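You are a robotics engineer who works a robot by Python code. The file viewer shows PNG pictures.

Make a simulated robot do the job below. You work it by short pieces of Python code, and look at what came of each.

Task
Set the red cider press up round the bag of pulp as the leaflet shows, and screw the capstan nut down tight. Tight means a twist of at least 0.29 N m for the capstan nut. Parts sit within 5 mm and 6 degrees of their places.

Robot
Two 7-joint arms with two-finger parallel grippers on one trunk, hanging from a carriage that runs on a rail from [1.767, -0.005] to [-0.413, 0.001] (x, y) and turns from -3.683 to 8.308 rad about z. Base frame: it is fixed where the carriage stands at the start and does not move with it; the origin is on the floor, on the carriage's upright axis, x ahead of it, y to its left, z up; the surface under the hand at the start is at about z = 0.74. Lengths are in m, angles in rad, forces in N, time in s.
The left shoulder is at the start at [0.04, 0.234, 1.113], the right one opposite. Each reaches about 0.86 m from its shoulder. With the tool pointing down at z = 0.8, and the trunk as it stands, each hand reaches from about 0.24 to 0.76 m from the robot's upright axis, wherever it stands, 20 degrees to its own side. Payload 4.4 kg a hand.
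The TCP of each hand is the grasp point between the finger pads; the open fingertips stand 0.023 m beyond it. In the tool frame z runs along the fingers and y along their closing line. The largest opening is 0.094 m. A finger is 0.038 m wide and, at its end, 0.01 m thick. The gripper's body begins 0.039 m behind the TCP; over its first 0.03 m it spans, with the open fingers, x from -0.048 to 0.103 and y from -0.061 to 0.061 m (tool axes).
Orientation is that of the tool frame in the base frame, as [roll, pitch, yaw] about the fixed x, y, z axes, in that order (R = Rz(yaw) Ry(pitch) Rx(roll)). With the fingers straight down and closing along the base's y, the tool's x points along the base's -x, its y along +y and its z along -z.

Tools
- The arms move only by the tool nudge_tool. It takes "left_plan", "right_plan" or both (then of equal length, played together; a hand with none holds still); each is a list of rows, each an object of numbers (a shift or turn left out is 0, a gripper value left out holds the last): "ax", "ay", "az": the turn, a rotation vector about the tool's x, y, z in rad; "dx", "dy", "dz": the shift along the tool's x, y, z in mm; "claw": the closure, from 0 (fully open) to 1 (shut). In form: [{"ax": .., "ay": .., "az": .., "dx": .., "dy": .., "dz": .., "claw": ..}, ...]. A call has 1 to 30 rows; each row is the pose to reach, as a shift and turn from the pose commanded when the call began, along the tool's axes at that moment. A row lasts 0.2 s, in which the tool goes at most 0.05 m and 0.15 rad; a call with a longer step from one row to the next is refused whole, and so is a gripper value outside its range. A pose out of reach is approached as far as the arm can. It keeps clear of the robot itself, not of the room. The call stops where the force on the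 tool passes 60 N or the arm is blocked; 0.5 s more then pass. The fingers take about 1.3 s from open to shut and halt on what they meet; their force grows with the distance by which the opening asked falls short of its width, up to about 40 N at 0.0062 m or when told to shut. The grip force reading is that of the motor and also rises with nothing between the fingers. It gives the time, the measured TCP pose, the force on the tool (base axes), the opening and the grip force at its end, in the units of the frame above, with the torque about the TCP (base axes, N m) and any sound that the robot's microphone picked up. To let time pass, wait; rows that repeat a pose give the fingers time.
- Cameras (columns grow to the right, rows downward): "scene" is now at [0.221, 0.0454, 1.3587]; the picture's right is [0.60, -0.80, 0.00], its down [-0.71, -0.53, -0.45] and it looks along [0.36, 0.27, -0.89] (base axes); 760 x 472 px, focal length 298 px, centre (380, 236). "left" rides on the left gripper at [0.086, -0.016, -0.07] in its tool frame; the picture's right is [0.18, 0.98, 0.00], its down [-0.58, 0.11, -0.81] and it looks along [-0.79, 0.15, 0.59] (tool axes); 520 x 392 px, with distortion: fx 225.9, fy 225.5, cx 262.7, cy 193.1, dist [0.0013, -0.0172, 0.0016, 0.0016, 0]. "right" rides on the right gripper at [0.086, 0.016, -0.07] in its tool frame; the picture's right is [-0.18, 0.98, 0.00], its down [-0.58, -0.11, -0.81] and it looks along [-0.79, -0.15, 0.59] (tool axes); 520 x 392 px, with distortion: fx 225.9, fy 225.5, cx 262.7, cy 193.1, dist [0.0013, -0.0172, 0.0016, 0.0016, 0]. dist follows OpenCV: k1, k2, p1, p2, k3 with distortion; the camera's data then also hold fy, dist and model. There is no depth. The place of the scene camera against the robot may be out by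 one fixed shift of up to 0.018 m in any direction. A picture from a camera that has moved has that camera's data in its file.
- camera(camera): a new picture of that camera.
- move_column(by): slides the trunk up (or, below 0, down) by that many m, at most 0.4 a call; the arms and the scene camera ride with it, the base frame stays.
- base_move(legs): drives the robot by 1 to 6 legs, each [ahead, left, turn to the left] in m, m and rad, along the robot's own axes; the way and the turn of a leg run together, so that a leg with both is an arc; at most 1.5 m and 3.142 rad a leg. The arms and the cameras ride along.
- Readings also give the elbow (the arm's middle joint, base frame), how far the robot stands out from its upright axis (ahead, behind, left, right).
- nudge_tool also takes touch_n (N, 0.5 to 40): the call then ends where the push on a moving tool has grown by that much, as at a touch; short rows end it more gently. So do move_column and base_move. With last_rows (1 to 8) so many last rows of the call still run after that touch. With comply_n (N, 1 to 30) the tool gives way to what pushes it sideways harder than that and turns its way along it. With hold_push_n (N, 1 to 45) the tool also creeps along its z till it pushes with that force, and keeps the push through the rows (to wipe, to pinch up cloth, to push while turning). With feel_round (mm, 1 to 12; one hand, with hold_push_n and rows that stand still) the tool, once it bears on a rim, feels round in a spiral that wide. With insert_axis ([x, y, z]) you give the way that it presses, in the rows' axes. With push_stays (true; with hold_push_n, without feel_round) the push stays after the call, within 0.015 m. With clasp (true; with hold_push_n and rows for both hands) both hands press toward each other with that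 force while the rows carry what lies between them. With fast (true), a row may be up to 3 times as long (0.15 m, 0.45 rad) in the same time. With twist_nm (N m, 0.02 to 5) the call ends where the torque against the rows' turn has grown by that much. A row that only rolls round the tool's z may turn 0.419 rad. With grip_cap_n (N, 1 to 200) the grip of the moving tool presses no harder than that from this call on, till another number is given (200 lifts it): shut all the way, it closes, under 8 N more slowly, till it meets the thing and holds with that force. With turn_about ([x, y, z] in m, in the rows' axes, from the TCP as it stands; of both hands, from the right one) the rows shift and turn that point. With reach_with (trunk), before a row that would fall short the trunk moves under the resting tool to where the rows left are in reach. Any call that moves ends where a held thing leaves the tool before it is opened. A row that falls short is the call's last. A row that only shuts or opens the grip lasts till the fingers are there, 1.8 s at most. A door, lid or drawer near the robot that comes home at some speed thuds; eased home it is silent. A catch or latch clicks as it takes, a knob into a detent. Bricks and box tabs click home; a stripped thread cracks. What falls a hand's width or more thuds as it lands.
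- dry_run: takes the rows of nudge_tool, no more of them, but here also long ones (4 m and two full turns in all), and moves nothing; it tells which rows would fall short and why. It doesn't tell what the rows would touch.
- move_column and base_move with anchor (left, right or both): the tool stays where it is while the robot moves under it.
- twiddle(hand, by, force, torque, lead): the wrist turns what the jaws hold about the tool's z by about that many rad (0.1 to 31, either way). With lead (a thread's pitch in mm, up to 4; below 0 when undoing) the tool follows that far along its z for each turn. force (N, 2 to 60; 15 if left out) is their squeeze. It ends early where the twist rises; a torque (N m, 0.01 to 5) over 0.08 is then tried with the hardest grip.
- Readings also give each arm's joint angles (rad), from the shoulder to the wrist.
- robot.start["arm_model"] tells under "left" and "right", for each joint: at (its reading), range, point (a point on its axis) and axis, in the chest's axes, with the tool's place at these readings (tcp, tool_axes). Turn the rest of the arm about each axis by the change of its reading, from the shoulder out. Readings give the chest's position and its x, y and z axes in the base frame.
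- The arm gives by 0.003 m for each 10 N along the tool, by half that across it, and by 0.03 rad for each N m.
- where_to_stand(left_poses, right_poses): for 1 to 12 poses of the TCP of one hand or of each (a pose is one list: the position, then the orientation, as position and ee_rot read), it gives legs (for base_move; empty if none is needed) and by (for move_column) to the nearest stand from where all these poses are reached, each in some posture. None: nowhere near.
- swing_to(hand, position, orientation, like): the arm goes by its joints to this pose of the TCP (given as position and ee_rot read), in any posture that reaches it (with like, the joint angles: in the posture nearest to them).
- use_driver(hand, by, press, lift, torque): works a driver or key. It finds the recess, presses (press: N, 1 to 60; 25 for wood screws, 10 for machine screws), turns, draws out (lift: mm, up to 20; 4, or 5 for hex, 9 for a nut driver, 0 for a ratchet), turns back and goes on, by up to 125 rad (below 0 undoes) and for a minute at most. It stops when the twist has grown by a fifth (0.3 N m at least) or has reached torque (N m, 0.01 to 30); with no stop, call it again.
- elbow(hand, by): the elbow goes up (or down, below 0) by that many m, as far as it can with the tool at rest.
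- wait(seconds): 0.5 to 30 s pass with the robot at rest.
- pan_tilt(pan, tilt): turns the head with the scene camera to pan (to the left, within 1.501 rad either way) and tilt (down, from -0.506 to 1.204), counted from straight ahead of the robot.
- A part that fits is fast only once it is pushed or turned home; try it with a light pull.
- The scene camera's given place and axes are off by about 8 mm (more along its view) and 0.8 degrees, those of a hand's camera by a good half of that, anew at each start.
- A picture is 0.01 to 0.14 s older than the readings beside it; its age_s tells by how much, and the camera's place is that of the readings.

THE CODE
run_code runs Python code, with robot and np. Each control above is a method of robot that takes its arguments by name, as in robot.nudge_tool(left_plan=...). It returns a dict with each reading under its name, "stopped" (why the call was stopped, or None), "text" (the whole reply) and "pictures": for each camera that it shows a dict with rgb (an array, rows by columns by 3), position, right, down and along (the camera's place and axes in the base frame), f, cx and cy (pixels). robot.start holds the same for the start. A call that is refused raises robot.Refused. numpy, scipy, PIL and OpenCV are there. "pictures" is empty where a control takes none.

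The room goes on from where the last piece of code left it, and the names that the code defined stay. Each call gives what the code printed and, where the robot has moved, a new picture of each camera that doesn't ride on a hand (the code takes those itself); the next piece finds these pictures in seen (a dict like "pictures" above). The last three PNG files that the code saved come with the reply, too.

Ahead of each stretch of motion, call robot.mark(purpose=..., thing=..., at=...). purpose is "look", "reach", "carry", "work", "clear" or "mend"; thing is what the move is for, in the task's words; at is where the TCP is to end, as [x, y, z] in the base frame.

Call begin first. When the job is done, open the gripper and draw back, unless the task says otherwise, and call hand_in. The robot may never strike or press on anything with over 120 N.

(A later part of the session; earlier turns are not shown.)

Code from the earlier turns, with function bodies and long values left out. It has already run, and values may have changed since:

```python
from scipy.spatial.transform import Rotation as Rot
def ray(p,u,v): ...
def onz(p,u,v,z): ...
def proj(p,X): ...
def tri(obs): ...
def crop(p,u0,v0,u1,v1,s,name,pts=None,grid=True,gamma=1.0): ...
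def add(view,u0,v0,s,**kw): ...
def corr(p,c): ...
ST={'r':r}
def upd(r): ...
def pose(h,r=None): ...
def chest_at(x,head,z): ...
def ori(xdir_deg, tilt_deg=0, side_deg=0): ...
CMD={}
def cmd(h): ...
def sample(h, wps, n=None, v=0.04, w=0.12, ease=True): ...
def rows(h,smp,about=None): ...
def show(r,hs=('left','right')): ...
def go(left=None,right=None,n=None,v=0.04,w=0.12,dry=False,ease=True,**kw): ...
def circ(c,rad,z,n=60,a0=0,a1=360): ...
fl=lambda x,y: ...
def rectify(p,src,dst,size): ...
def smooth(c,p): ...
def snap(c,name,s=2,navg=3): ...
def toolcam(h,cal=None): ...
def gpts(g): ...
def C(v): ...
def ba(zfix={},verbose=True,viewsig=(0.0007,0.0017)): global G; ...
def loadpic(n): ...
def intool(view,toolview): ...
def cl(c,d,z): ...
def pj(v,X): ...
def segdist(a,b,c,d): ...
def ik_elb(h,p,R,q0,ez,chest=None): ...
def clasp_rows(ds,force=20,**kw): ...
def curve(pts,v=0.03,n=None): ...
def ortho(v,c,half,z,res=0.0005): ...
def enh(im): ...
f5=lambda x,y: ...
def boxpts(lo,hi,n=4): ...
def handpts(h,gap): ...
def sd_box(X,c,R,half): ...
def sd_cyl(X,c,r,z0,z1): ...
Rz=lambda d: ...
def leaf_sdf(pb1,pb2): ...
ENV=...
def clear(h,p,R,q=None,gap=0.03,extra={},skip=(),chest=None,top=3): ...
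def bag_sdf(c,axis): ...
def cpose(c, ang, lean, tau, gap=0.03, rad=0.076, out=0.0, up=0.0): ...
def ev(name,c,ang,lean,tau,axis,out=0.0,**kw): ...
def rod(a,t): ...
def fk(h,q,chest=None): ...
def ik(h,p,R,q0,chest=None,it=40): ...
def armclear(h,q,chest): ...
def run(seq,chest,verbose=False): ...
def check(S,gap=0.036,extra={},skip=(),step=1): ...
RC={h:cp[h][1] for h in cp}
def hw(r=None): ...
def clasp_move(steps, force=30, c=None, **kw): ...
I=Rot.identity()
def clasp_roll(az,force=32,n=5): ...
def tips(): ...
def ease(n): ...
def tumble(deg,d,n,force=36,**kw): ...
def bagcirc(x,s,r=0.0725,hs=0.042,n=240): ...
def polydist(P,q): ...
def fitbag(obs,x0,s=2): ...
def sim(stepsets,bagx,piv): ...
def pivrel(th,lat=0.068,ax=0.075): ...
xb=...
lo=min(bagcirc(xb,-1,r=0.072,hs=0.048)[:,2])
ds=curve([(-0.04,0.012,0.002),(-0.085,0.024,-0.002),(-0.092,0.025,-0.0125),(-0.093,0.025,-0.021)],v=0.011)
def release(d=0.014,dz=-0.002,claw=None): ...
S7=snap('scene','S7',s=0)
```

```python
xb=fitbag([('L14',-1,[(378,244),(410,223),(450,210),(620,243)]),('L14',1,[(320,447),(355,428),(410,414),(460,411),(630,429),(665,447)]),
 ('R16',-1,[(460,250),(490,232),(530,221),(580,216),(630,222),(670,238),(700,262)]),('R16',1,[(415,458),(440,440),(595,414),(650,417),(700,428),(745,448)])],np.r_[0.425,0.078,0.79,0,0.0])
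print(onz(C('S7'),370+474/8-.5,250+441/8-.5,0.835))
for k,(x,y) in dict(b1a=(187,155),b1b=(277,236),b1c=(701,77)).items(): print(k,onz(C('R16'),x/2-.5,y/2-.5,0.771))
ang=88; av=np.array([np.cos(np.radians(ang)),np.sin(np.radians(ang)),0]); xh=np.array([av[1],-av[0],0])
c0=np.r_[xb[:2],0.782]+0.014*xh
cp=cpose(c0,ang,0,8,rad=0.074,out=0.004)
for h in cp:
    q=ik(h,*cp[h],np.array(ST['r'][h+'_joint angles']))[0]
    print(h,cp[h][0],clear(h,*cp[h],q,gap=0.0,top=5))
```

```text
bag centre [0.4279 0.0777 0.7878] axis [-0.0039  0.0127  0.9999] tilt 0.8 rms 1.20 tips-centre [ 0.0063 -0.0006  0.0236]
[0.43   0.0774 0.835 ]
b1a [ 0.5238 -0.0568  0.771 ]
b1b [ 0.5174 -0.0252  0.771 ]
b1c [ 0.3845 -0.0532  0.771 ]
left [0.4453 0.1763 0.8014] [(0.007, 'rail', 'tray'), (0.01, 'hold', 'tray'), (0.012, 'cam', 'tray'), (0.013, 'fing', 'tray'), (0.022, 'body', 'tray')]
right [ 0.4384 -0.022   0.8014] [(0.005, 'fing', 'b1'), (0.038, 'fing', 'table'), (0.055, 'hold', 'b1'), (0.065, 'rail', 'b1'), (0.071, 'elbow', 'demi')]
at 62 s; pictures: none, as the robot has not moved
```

```python
FORCE={}
_cmd=cmd
def cmd(h): return FORCE[h] if h in FORCE else _cmd(h)
for h in RC: FORCE[h]=(pose(h)[0]-0.00042*np.array(ST['r'][h+'_ft_force']),RC[h])
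c0=np.array([0.429,0.0775,0.7825])+0.015*xh
c1=cpose(c0+[-0.006,0,0.026],ang,0,8,rad=0.075,out=0.005); cp=cpose(c0,ang,0,8,rad=0.075,out=0.003)
robot.mark(purpose="mend",thing="bag of pulp",at=list(cp['right'][0]))
r=go(left=[(*c1['left'],None),(*cp['left'],None)],right=[(*c1['right'],None),(*cp['right'],None)],n=8,v=0.01)
FORCE.clear(); RC={h:cp[h][1] for h in cp}; hw()
if not r['stopped'] and max(np.linalg.norm(r[h+'_ft_force']) for h in RC)<8:
    r=clasp_move([(np.zeros(3),I)]*8,force=38)
L15=snap('left','L15',s=2); R17=snap('right','R17',s=2)
```

```text
t 63.7 stopped: None | chest [0.0597, -0.001, 1.3682] [0.0598, -0.0008, 0.209]
  left [0.4459 0.1754 0.8019] xdir 88.2 z [-0.004 -0.138 -0.99 ] F [0.4, 0.1, 0.9] T [-0.01, 0.0, -0.02] gap 0.0 31.0 
     q [0.86, 0.443, -1.744, 1.445, 1.009, -0.96, -0.625] elb [0.281, 0.4214, 1.1321]
  right [ 0.4383 -0.0218  0.8045] xdir -92.1 z [ 0.006  0.143 -0.99 ] F [0.1, 0.9, 0.4] T [-0.01, 0.0, 0.01] gap 0.0 29.8 
     q [0.827, 0.511, -1.799, 1.625, 0.796, -0.951, 0.063] elb [0.4201, -0.3238, 1.1325]
   ["left joints allow a turn about the tool's z of: [2.618, -4.538]", "right joints allow a turn about the tool's z of: [4.189, -3.665]"]
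  left tip [0.4453 0.1542 0.7824] F tool [-0.   0.4 -0.9] T at tip [0.01 0.01 0.03] cop y 0.0 mm
  right tip [ 0.4391 -0.0005  0.7852] F tool [-1.  -0.1 -0.3] T at tip [-0.    0.04 -0.01] cop y 0.0 mm
  sumF [0.5 1.  1.3] sumT about mid [ 0.0283 -0.0023 -0.0426] mid [0.4421 0.0768 0.8032]
t 65.4 stopped: None | chest [0.0597, -0.0012, 1.3682] [0.0598, -0.0008, 0.209]
  left [0.4461 0.1727 0.8024] xdir 87.8 z [-0.004 -0.119 -0.993] F [-2.7, 36.3, 7.9] T [-0.04, 0.0, -0.55] gap 0.0 31.1 
     q [0.86, 0.436, -1.744, 1.449, 0.995, -0.981, -0.614] elb [0.2868, 0.419, 1.1362]
  right [ 0.4399 -0.0183  0.8033] xdir -91.5 z [ 0.002  0.122 -0.993] F [-3.6, -39.4, 11.2] T [0.16, 0.01, 0.52] gap 0.0 30.2 
     q [0.833, 0.497, -1.799, 1.614, 0.808, -0.977, 0.052] elb [0.4228, -0.3197, 1.1296]
   ["left joints allow a turn about the tool's z of: [2.793, -4.538]", "right joints allow a turn about the tool's z of: [4.189, -3.665]"]
  left tip [0.4453 0.1519 0.7825] F tool [ 35.   -4.1 -12.1] T at tip [-0.03 -0.59  0.47] cop y -13.5 mm
  right tip [0.4404 0.0026 0.7835] F tool [ 37.8   2.6 -15.9] T at tip [-0.02 -0.71 -0.47] cop y 12.4 mm
  sumF [-6.3 -3.1 19.1] sumT about mid [-0.1611  0.0198  0.1187] mid [0.443  0.0772 0.8029]
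at 65 s; pictures: scene, L15.png, R17.png
```

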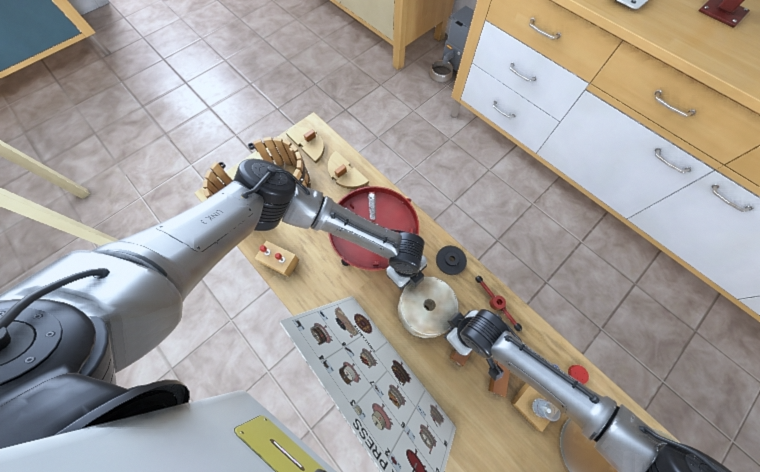

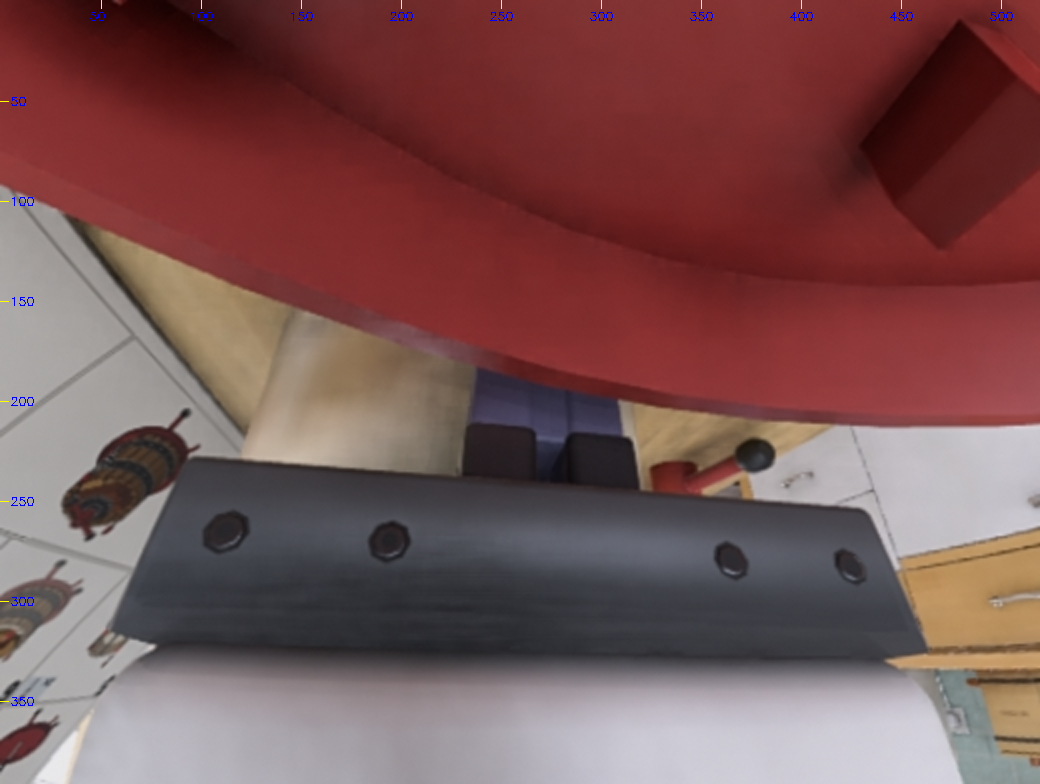

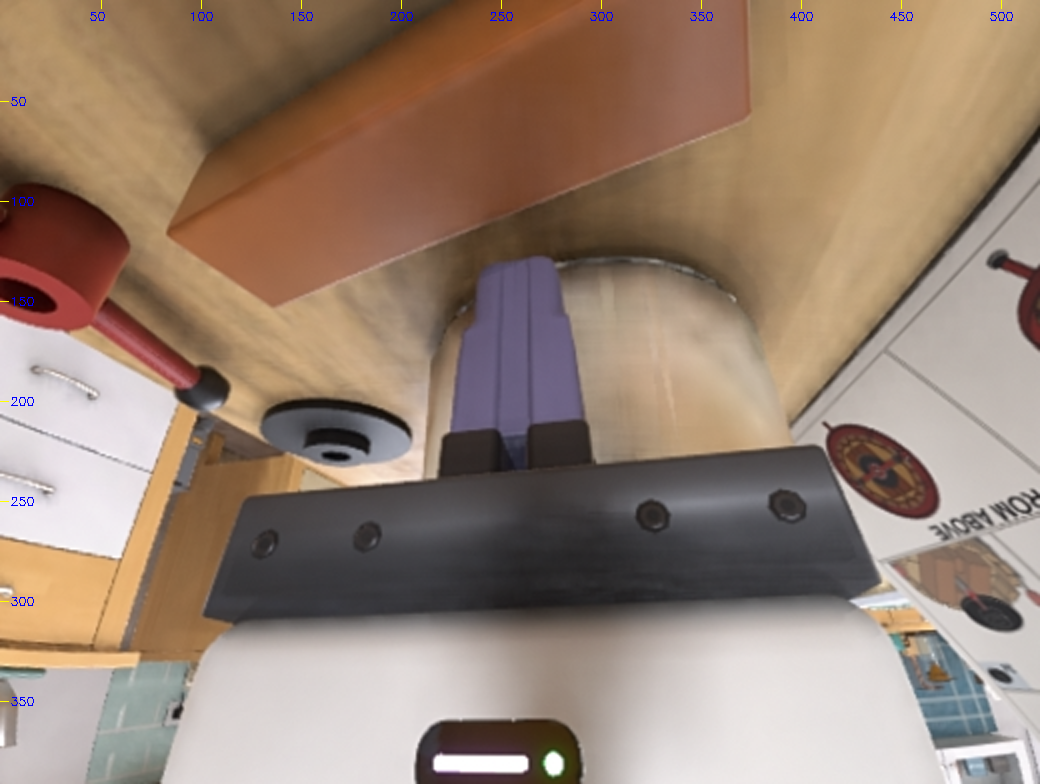

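```python
def clasp_gen(steps,force=38,**kw):
    # steps: (shift of the tips' middle, common world rotation, extra inward tilt in degrees about each hand's own tip)
    P={h:pose(h)[0] for h in RC}; M=(P['left']+P['right'])/2; c=tips()
    ta=RC['right'].inv().apply(M-P['right']); pl={}; fin={}
    for h in ('left','right'):
        tip=P[h]+pose(h)[1].apply([-0.0183,0,0.0222]); rows_=[]
        for d,Rw,dt in steps:
            Rl=Rot.from_rotvec(RC[h].apply([0,-np.radians(dt),0]))
            M1=tip+Rl.apply(M-tip); M2=c+d+Rw.apply(M1-c); Rt=Rw*Rl
            rows_.append(dict(zip(('dx','dy','dz','ax','ay','az'),map(float,np.r_[RC[h].inv().apply(M2-M)*1000,RC[h].inv().apply(Rt.as_rotvec())]))))
        pl[h+'_plan']=rows_; fin[h]=Rt*RC[h]
    r=upd(robot.nudge_tool(**pl,clasp=True,hold_push_n=force,turn_about=[float(x) for x in ta],**kw)); CMD.clear()
    if not r['stopped']: RC.update(fin)
    show(r); hw(); print('tips',tips()); return r
robot.mark(purpose="mend",thing="bag of pulp",at=[0.42,-0.02,0.86])
st=[]
for k in ease(16):
    st.append((np.array([-0.003*k,0,0.062*k]),Rot.from_rotvec(-av*np.radians(35*np.clip((k-0.15)/0.85,0,1))),6*np.clip((k-0.55)/0.45,0,1)))
r=clasp_gen(st)
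L16=snap('left','L16',s=2); R18=snap('right','R18',s=2)
```

```text
t 69.1 stopped: None | chest [0.059, -0.0002, 1.3687] [0.0598, -0.0008, 0.209]
  left [0.43   0.1742 0.858 ] xdir 81.4 z [ 0.552 -0.2   -0.809] F [1.2, 38.1, -6.2] T [0.95, -0.06, 0.15] gap 0.0 31.2 
     q [0.688, 0.646, -1.642, 1.827, 0.093, -0.862, -0.199] elb [0.2078, 0.4731, 1.1205]
  right [ 0.4247 -0.0174  0.8539] xdir -84.9 z [ 0.569  0.17  -0.805] F [-1.3, -39.8, -8.2] T [-0.99, -0.02, -0.11] gap 0.0 30.0 
     q [0.733, 0.541, -1.845, 1.89, -0.058, -1.297, 0.428] elb [0.3936, -0.3407, 1.112]
   ["left joints allow a turn about the tool's z of: [3.84, -4.189]", "right joints allow a turn about the tool's z of: [4.189, -4.189]"]
  left tip [0.4395 0.1518 0.8426] F tool [38.3 -4.2 -1.9] T at tip [-0.03  0.05  0.34] cop y -8.8 mm
  right tip [0.4357 0.0044 0.8387] F tool [40.3  5.3 -0.9] T at tip [ 0.07 -0.01 -0.38] cop y 9.4 mm
  sumF [ -0.1  -1.7 -14.4] sumT about mid [-0.0081 -0.0802  0.0069] mid [0.4274 0.0784 0.8559]
tips [0.4376 0.0781 0.8406]
at 69 s; pictures: scene, L16.png, R18.png
```

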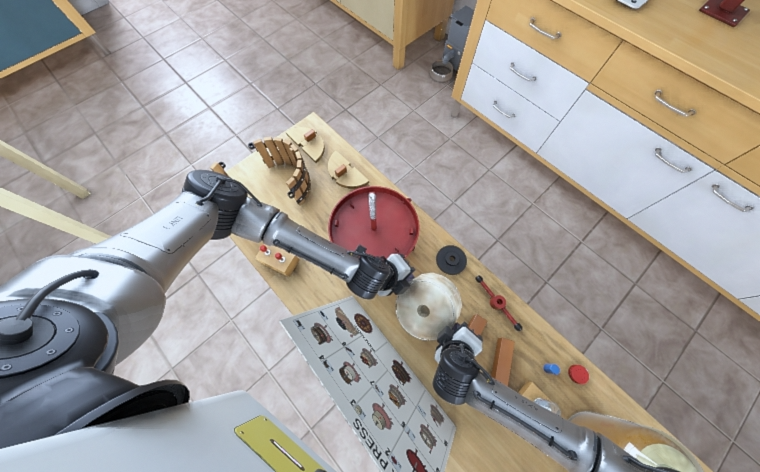

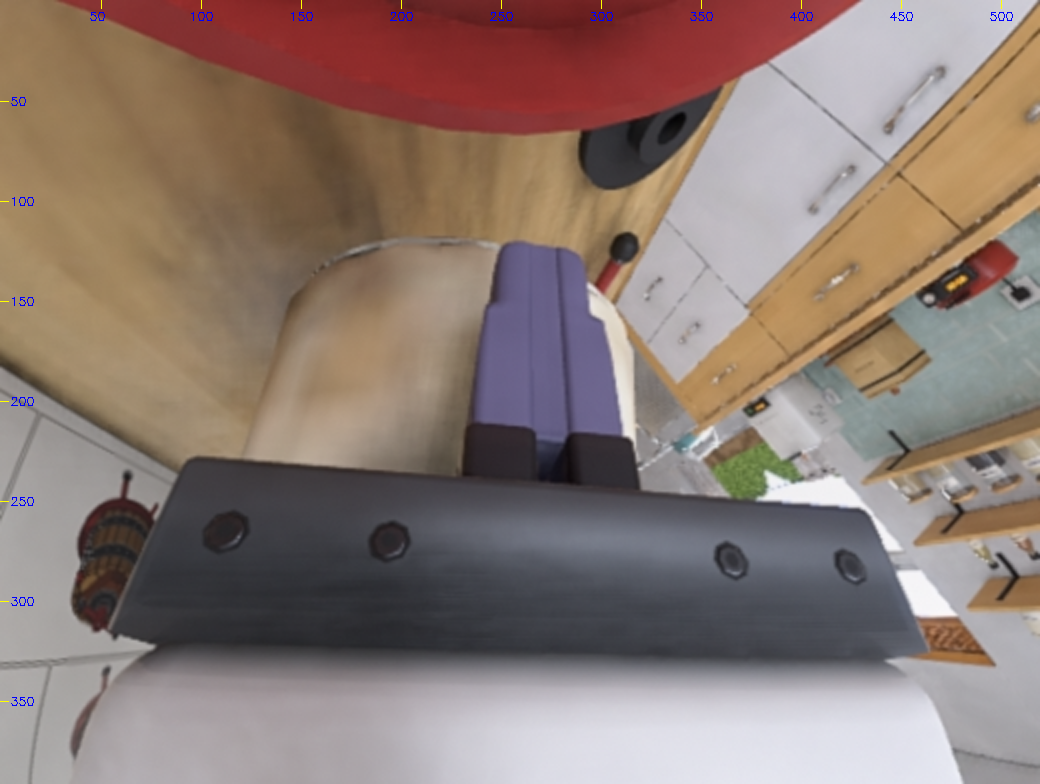

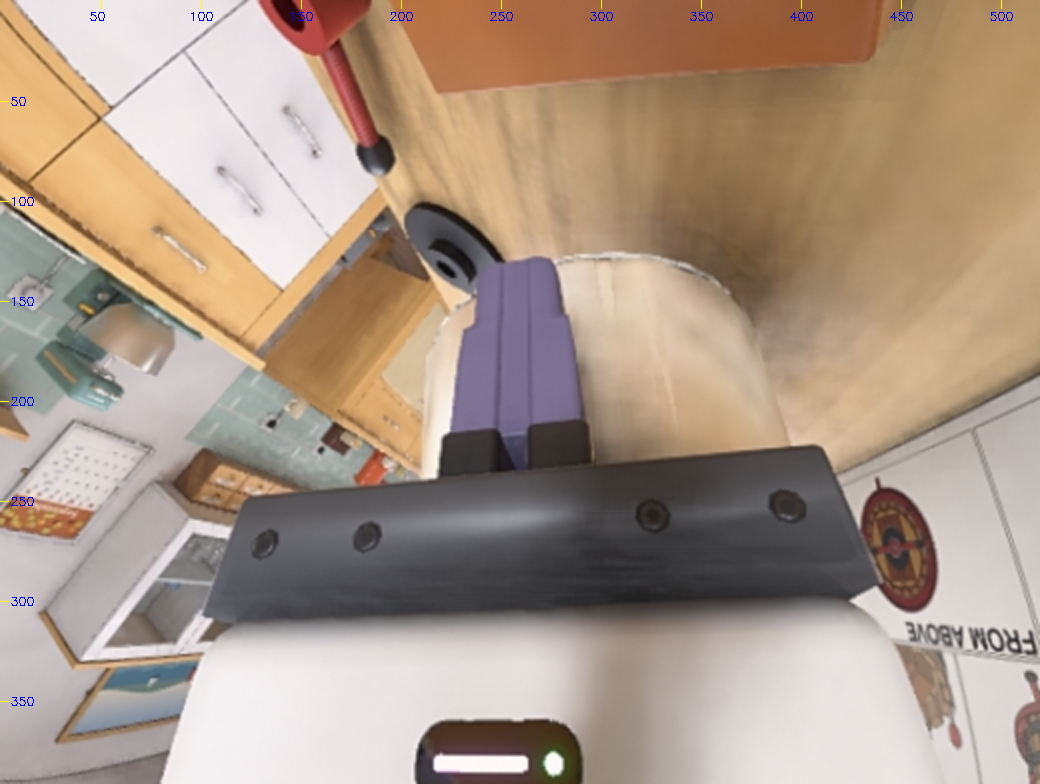

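```python
def simgen(steps):
    c=tips(); S={}
    for h in RC:
        p,R=pose(h); S[h]=[(c+d+Rw.apply(p-c),Rw*RC[h],None) for d,Rw,dt in steps]
    check(S,gap=0.0)
st=[]
for k in ease(13):
    st.append((np.array([0.045*min(1,k/0.8),0,-0.003*k-0.0105*np.clip((k-0.6)/0.4,0,1)]),Rot.from_rotvec(-av*np.radians(16*min(1,k/0.7))),0))
simgen(st)
```

```text
left min [(0.0, 'body', 'tray', 10), (0.005, 'cam', 'tray', 11), (0.013, 'rail', 'tray', 9), (0.016, 'fing', 'tray', 11)] limit margin 0.70 err 0.0 q [ 0.54  0.6  -1.49  1.64 -0.35 -0.62 -0.05] elb [0.1784 0.4531 1.0888]
right min [(0.04, 'fing', 'b1', 11), (0.048, 'rail', 'b1', 12), (0.053, 'body', 'b1', 12), (0.059, 'elbow', 'demi', 0), (0.079, 'upper', 'demi', 0)] limit margin 0.62 err 0.1 q [ 0.7   0.51 -1.87  1.72 -0.38 -1.26  0.53] elb [ 0.3864 -0.331   1.1015]
at 69 s; pictures: none, as the robot has not moved
```

```python
st=[]
for k in ease(13):
    st.append((np.array([0.04*min(1,k/0.8),-0.027*min(1,k/0.65),-0.003*k-0.0105*np.clip((k-0.6)/0.4,0,1)]),Rot.from_rotvec(-av*np.radians(15*min(1,k/0.7))),0))
simgen(st)
c=tips(); d,Rw,_=st[-1]; pL=c+d+Rw.apply(pose('left')[0]-c)
if clear('left',pL,Rw*RC['left'],gap=0.0)[0][0]>=0.008:
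    r=clasp_gen(st)
    L17=snap('left','L17',s=2); R19=snap('right','R19',s=2); S8=snap('scene','S8',s=0); crop(S8,380,250,510,380,8,'a.png')
```

```text
left min [(0.006, 'cam', 'tray', 11), (0.025, 'body', 'tray', 10), (0.028, 'fing', 'tray', 0), (0.03, 'camarm', 'tray', 12), (0.037, 'rail', 'tray', 12)] limit margin 0.70 err 0.1 q [ 0.54  0.55 -1.52  1.65 -0.32 -0.68 -0.06] elb [0.187  0.4391 1.0825]
right min [(0.039, 'fing', 'b1', 12), (0.05, 'rail', 'b1', 11), (0.056, 'body', 'b1', 12), (0.056, 'elbow', 'demi', 6), (0.068, 'cam', 'airlock', 7)] limit margin 0.62 err 0.1 q [ 0.7   0.58 -1.88  1.77 -0.4  -1.24  0.54] elb [ 0.3822 -0.3551  1.1089]
at 69 s; pictures: none, as the robot has not moved
```

```python
st=[]
for k in ease(13):
    st.append((np.array([0.04*min(1,k/0.8),-0.029*min(1,k/0.65),-0.003*k-0.0115*np.clip((k-0.6)/0.4,0,1)]),Rot.from_rotvec(-av*np.radians(10*min(1,k/0.7))),0))
simgen(st)
r=clasp_gen(st)
L17=snap('left','L17',s=2); R19=snap('right','R19',s=2); S8=snap('scene','S8',s=0); crop(S8,380,250,510,380,8,'a.png')
```

```text
left min [(0.01, 'cam', 'tray', 12), (0.027, 'body', 'tray', 11), (0.028, 'fing', 'tray', 0), (0.036, 'camarm', 'tray', 12), (0.04, 'rail', 'tray', 11)] limit margin 0.70 err 0.1 q [ 0.6   0.55 -1.56  1.66 -0.16 -0.71 -0.12] elb [0.203  0.4407 1.0919]
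right min [(0.038, 'fing', 'b1', 12), (0.055, 'elbow', 'demi', 7), (0.055, 'rail', 'b1', 11), (0.06, 'cam', 'airlock', 11), (0.076, 'upper', 'demi', 4)] limit margin 0.62 err 0.1 q [ 0.71  0.59 -1.86  1.79 -0.3  -1.19  0.51] elb [ 0.3865 -0.3604  1.1157]
t 72.0 stopped: None | chest [0.0598, 0.0, 1.3699] [0.0599, -0.0008, 0.209]
  left [0.4728 0.1478 0.8452] xdir 79.8 z [ 0.684 -0.215 -0.697] F [1.9, 37.2, 4.9] T [0.64, 0.08, 0.25] gap 0.0 30.9 
     q [0.609, 0.538, -1.56, 1.672, -0.152, -0.782, -0.129] elb [0.2085, 0.4397, 1.0955]
  right [ 0.4663 -0.0456  0.8428] xdir -83.5 z [ 0.697  0.172 -0.697] F [0.5, -38.4, 4.6] T [-0.7, 0.05, -0.33] gap 0.0 29.5 
     q [0.714, 0.588, -1.847, 1.803, -0.257, -1.236, 0.473] elb [0.3871, -0.3573, 1.1143]
   ["left joints allow a turn about the tool's z of: [3.84, -3.665]", "right joints allow a turn about the tool's z of: [4.189, -4.014]"]
  left tip [0.4848 0.1252 0.8321] F tool [ 36.    3.6 -10.1] T at tip [0.24 0.01 0.31] cop y -8.7 mm
  right tip [ 0.4797 -0.0238  0.8297] F tool [37.3 -4.1 -9.5] T at tip [-0.18  0.08 -0.32] cop y 8.7 mm
  sumF [ 2.4 -1.2  9.5] sumT about mid [-0.1217  0.1307  0.0303] mid [0.4696 0.0511 0.844 ]
tips [0.4823 0.0507 0.8309]
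at 72 s; pictures: scene, L17.png, R19.png, a.png
```

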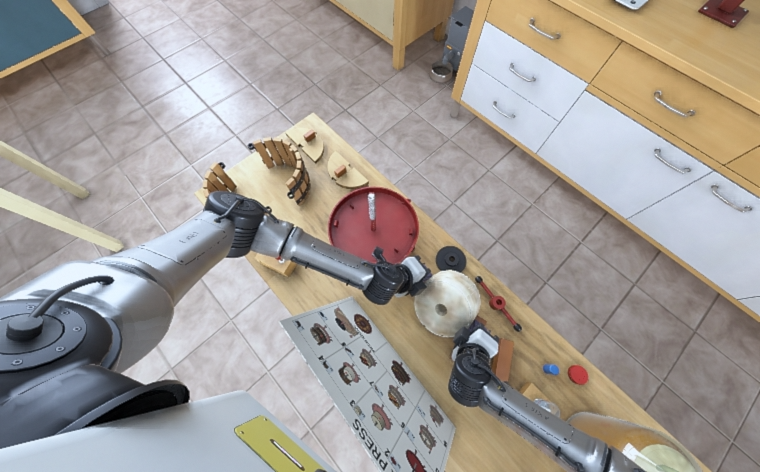

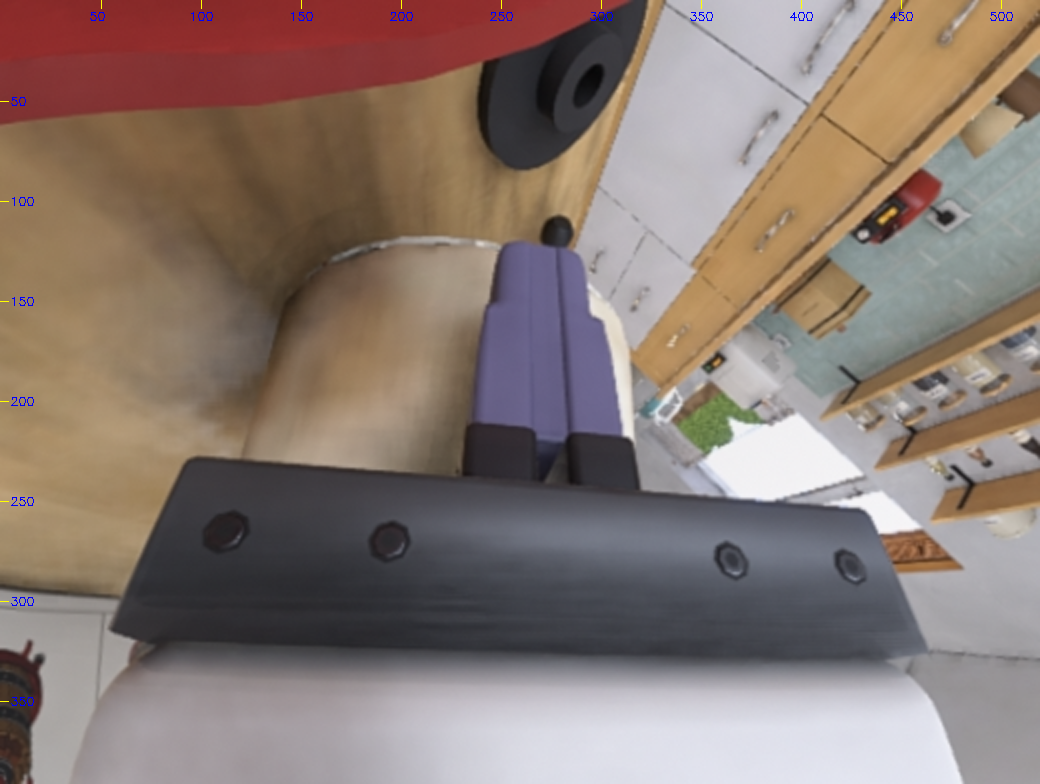

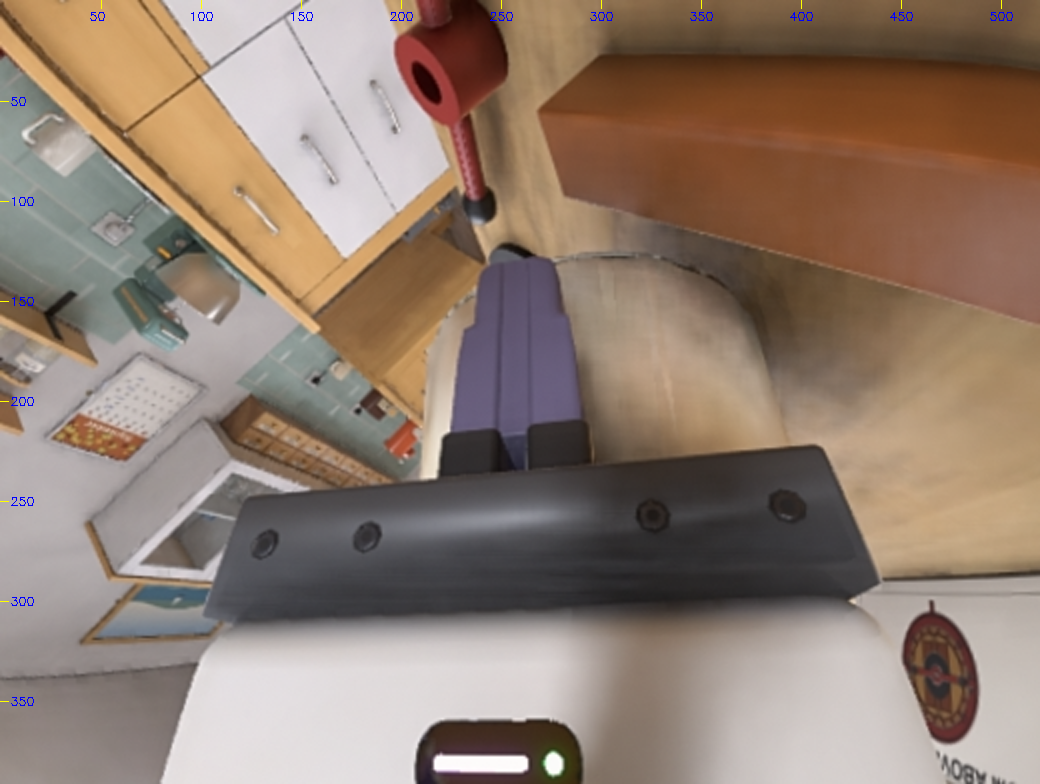

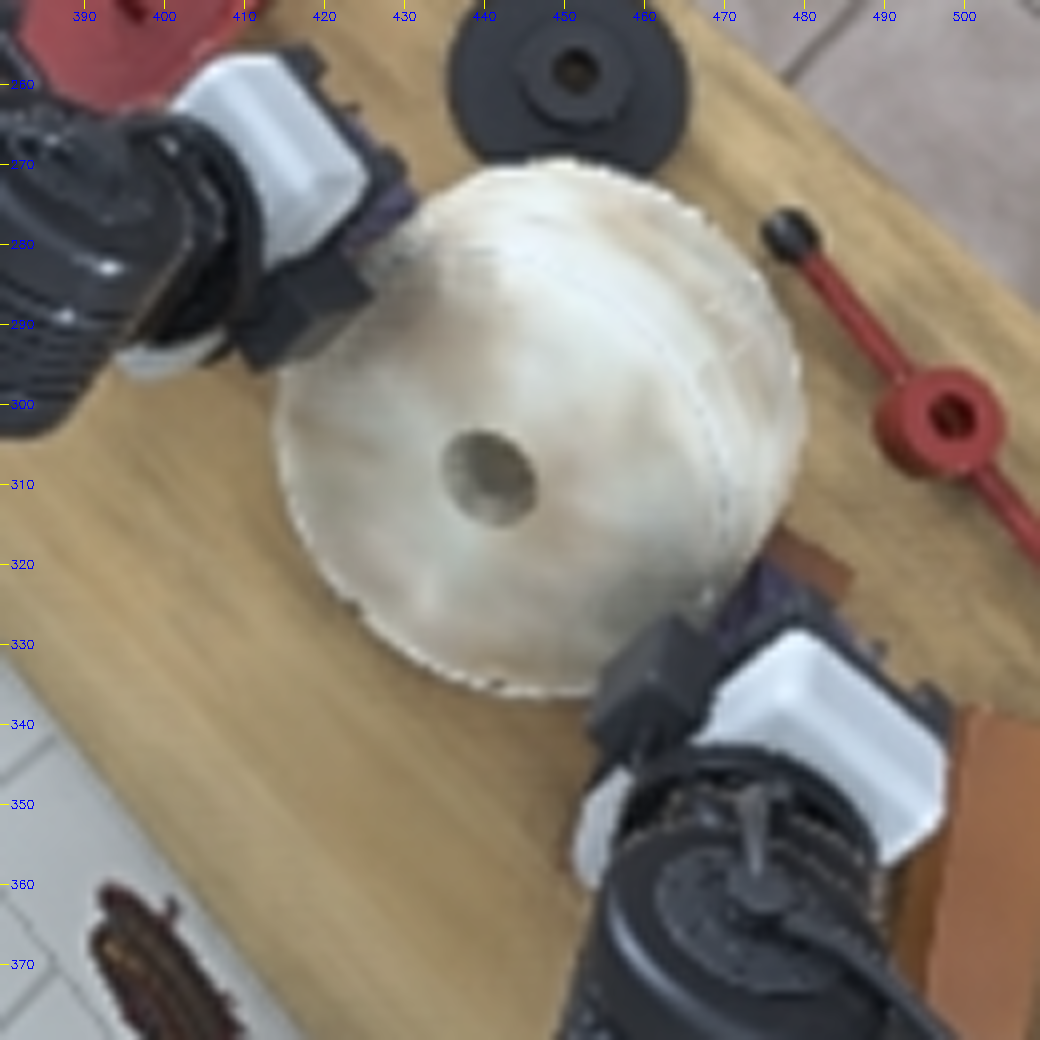

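```python
off=np.mean([pose('left')[1].apply([0,0.009,0]),pose('right')[1].apply([0,-0.009,0])],0)  # tips - pivot
st=[]
for k in ease(27):
    th=45+45*min(1,k/0.55); Rw=Rot.from_rotvec(av*np.radians(78*k))
    d=pivrel(th,0.078,0.043)-pivrel(45,0.078,0.043)+[0,0,0.0015*min(1,k*6)]
    st.append((d+Rw.apply(off)-off,Rw,0))
print(off,st[-1][0]); simgen(st)
```

```text
[ 0.0064 -0.0002  0.0063] [-0.0666  0.0023 -0.0173]
left min [(0.012, 'body', 'tray', 26), (0.015, 'cam', 'tray', 0), (0.029, 'rail', 'tray', 25), (0.036, 'fore', 'spindle', 25), (0.037, 'hold', 'tray', 24)] limit margin 0.69 err 0.1 q [ 0.91  0.29 -1.74  1.15  1.68 -1.31 -0.93] elb [0.3176 0.3716 1.1412]
right min [(0.028, 'fing', 'b1', 24), (0.056, 'elbow', 'demi', 0), (0.057, 'cam', 'airlock', 25), (0.058, 'rail', 'b1', 26), (0.061, 'fing', 'table', 24)] limit margin 0.62 err 0.0 q [ 0.91  0.55 -1.83  1.47  1.73 -0.93 -0.53] elb [ 0.435  -0.3366  1.1584]
at 72 s; pictures: none, as the robot has not moved
```

```python
r=clasp_gen(st)
L18=snap('left','L18',s=2); R20=snap('right','R20',s=2); S9=snap('scene','S9',s=0); crop(S9,360,250,490,380,8,'a.png')
```

```text
t 77.9 stopped: None | chest [0.0599, 0.0, 1.3698] [0.0598, -0.0008, 0.209]
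  left [0.4333 0.1508 0.8365] xdir 95.7 z [-0.539 -0.202 -0.817] F [0.1, 38.5, 15.6] T [0.25, 0.11, -0.23] gap 0.0 31.3 
     q [0.883, 0.304, -1.651, 1.182, 1.597, -1.375, -0.885] elb [0.3118, 0.3758, 1.131]
  right [ 0.4227 -0.0483  0.8319] xdir -99.4 z [-0.527  0.231 -0.818] F [-1.5, -39.9, 13.8] T [-0.38, 0.14, 0.34] gap 0.0 29.0 
     q [0.86, 0.572, -1.742, 1.492, 1.656, -1.018, -0.485] elb [0.4262, -0.3457, 1.1458]
   ["left joints allow a turn about the tool's z of: [2.094, -3.84]", "right joints allow a turn about the tool's z of: [3.491, -2.443]"]
  left tip [0.4231 0.1284 0.8216] F tool [ 34.9  -9.1 -20.6] T at tip [-0.08 -0.06 -0.14] cop y 3.9 mm
  right tip [ 0.4139 -0.0254  0.8169] F tool [ 36.7   7.2 -19.7] T at tip [0.03 0.06 0.09] cop y -2.3 mm
  sumF [-1.4 -1.4 29.4] sumT about mid [-0.1311  0.2441  0.3662] mid [0.428  0.0512 0.8342]
tips [0.4185 0.0515 0.8192]
at 78 s; pictures: scene, L18.png, R20.png, a.png
```

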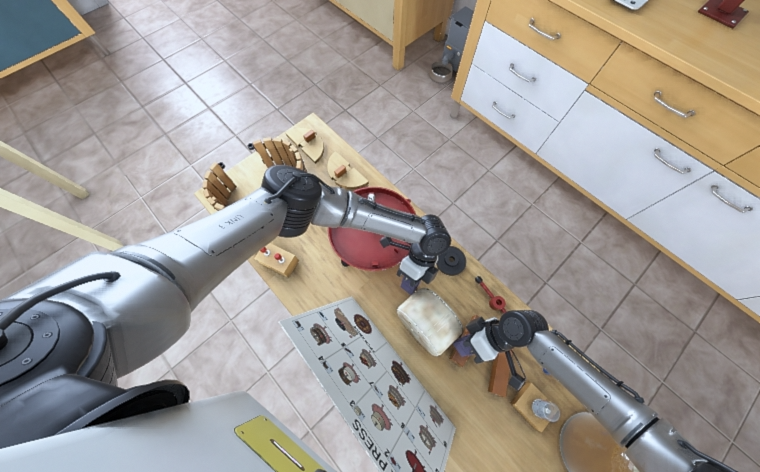

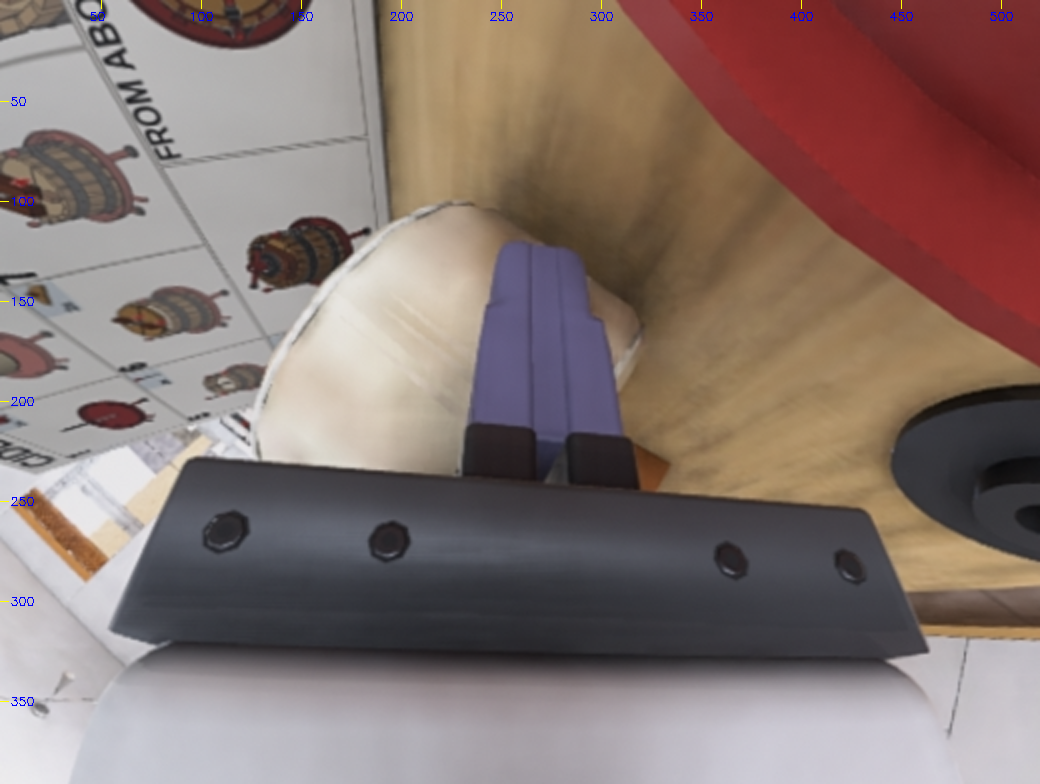

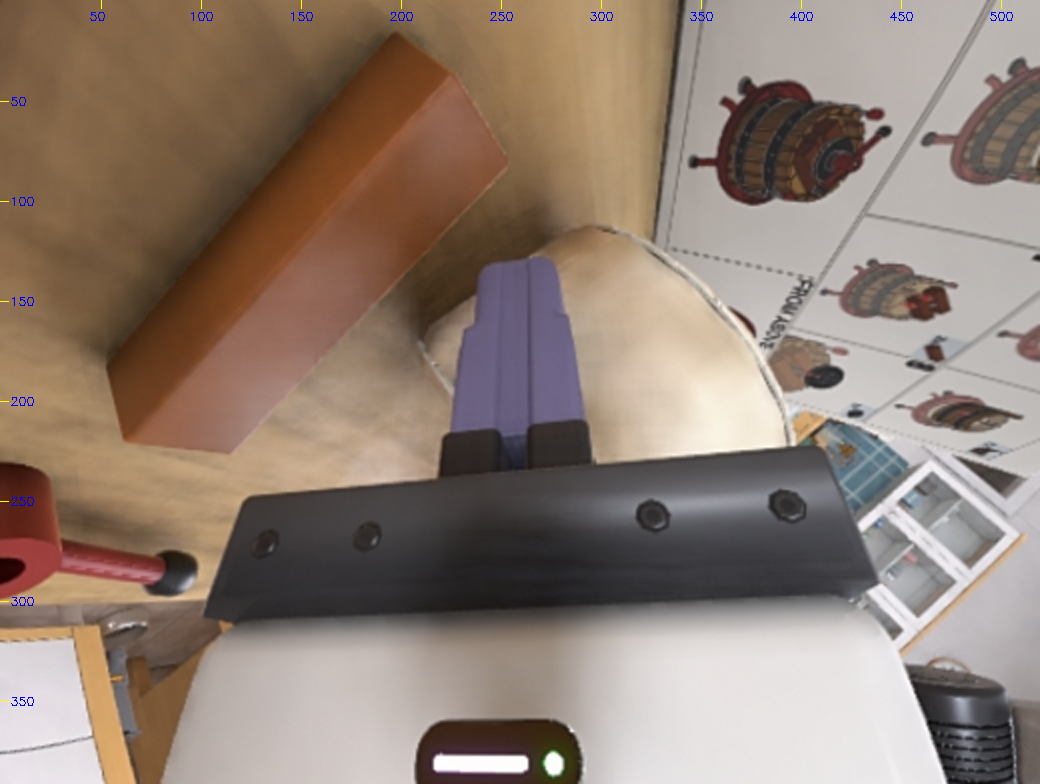

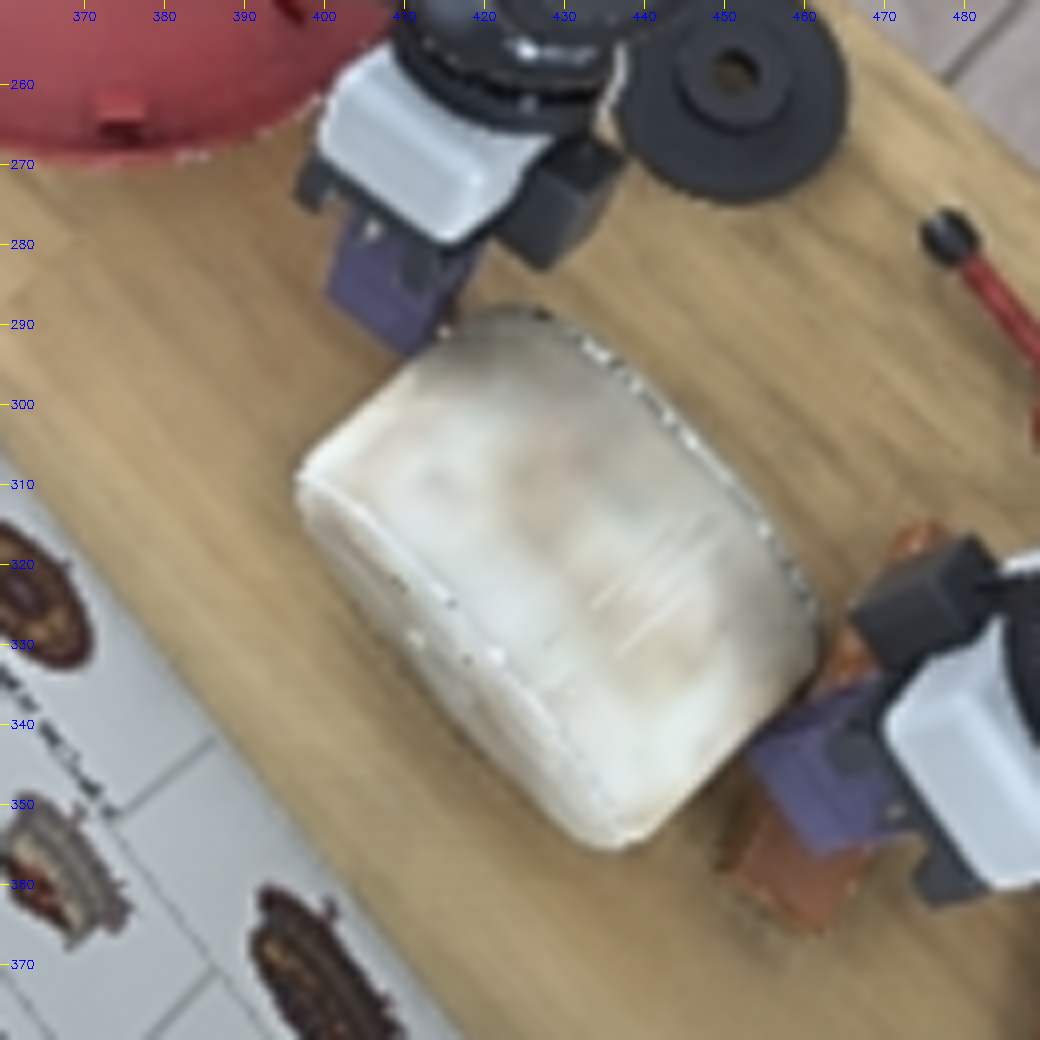

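```python
st=[(np.array([0.004*k,0.006*k,0.041*k]),Rot.from_rotvec(-av*np.radians(40*np.clip((k-0.15)/0.85,0,1))),0) for k in ease(22)]
simgen(st)
r=clasp_gen(st)
L19=snap('left','L19',s=2); R21=snap('right','R21',s=2); S10=snap('scene','S10',s=0); crop(S10,360,250,490,380,8,'a.png')
```

```text
left min [(0.018, 'body', 'tray', 0), (0.029, 'rail', 'tray', 0), (0.032, 'cam', 'tray', 0), (0.036, 'fore', 'spindle', 0), (0.043, 'fing', 'tray', 5)] limit margin 0.63 err 0.0 q [ 0.88  0.58 -1.69  1.79  0.87 -0.98 -0.46] elb [0.2616 0.465  1.157 ]
right min [(0.032, 'fing', 'b1', 0), (0.053, 'cam', 'airlock', 0), (0.061, 'elbow', 'demi', 0), (0.063, 'rail', 'b1', 0), (0.069, 'camarm', 'airlock', 3)] limit margin 0.55 err 0.0 q [ 0.86  0.67 -1.81  1.96  0.57 -1.01  0.24] elb [ 0.4168 -0.3794  1.1618]
t 82.7 stopped: None | chest [0.0616, -0.0012, 1.3686] [0.0598, -0.0008, 0.209]
  left [0.4208 0.1432 0.8753] xdir 86.9 z [ 0.113 -0.208 -0.971] F [2.8, 30.8, 1.2] T [0.57, -0.02, -0.07] gap 0.0 30.7 
     q [0.866, 0.545, -1.686, 1.784, 0.815, -1.035, -0.412] elb [0.2688, 0.4547, 1.1464]
  right [ 0.4153 -0.0345  0.8737] xdir -90.9 z [ 0.124  0.204 -0.971] F [-2.2, -37.4, 8.6] T [-0.5, 0.04, 0.0] gap 0.0 29.6 
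     q [0.862, 0.637, -1.798, 1.953, 0.581, -1.073, 0.257] elb [0.4206, -0.3634, 1.1542]
   ["left joints allow a turn about the tool's z of: [3.316, -4.538]", "right joints allow a turn about the tool's z of: [4.189, -4.014]"]
  left tip [0.4223 0.1207 0.8575] F tool [30.   2.  -7.3] T at tip [0.07 0.02 0.17] cop y -5.8 mm
  right tip [ 0.4183 -0.0121  0.8559] F tool [ 34.8  -0.4 -16.3] T at tip [-0.04  0.02 -0.06] cop y 1.7 mm
  sumF [ 0.6 -6.6  9.8] sumT about mid [-0.642   0.0444 -0.3267] mid [0.4181 0.0543 0.8745]
tips [0.4203 0.0543 0.8567]
at 83 s; pictures: scene, L19.png, R21.png, a.png
```

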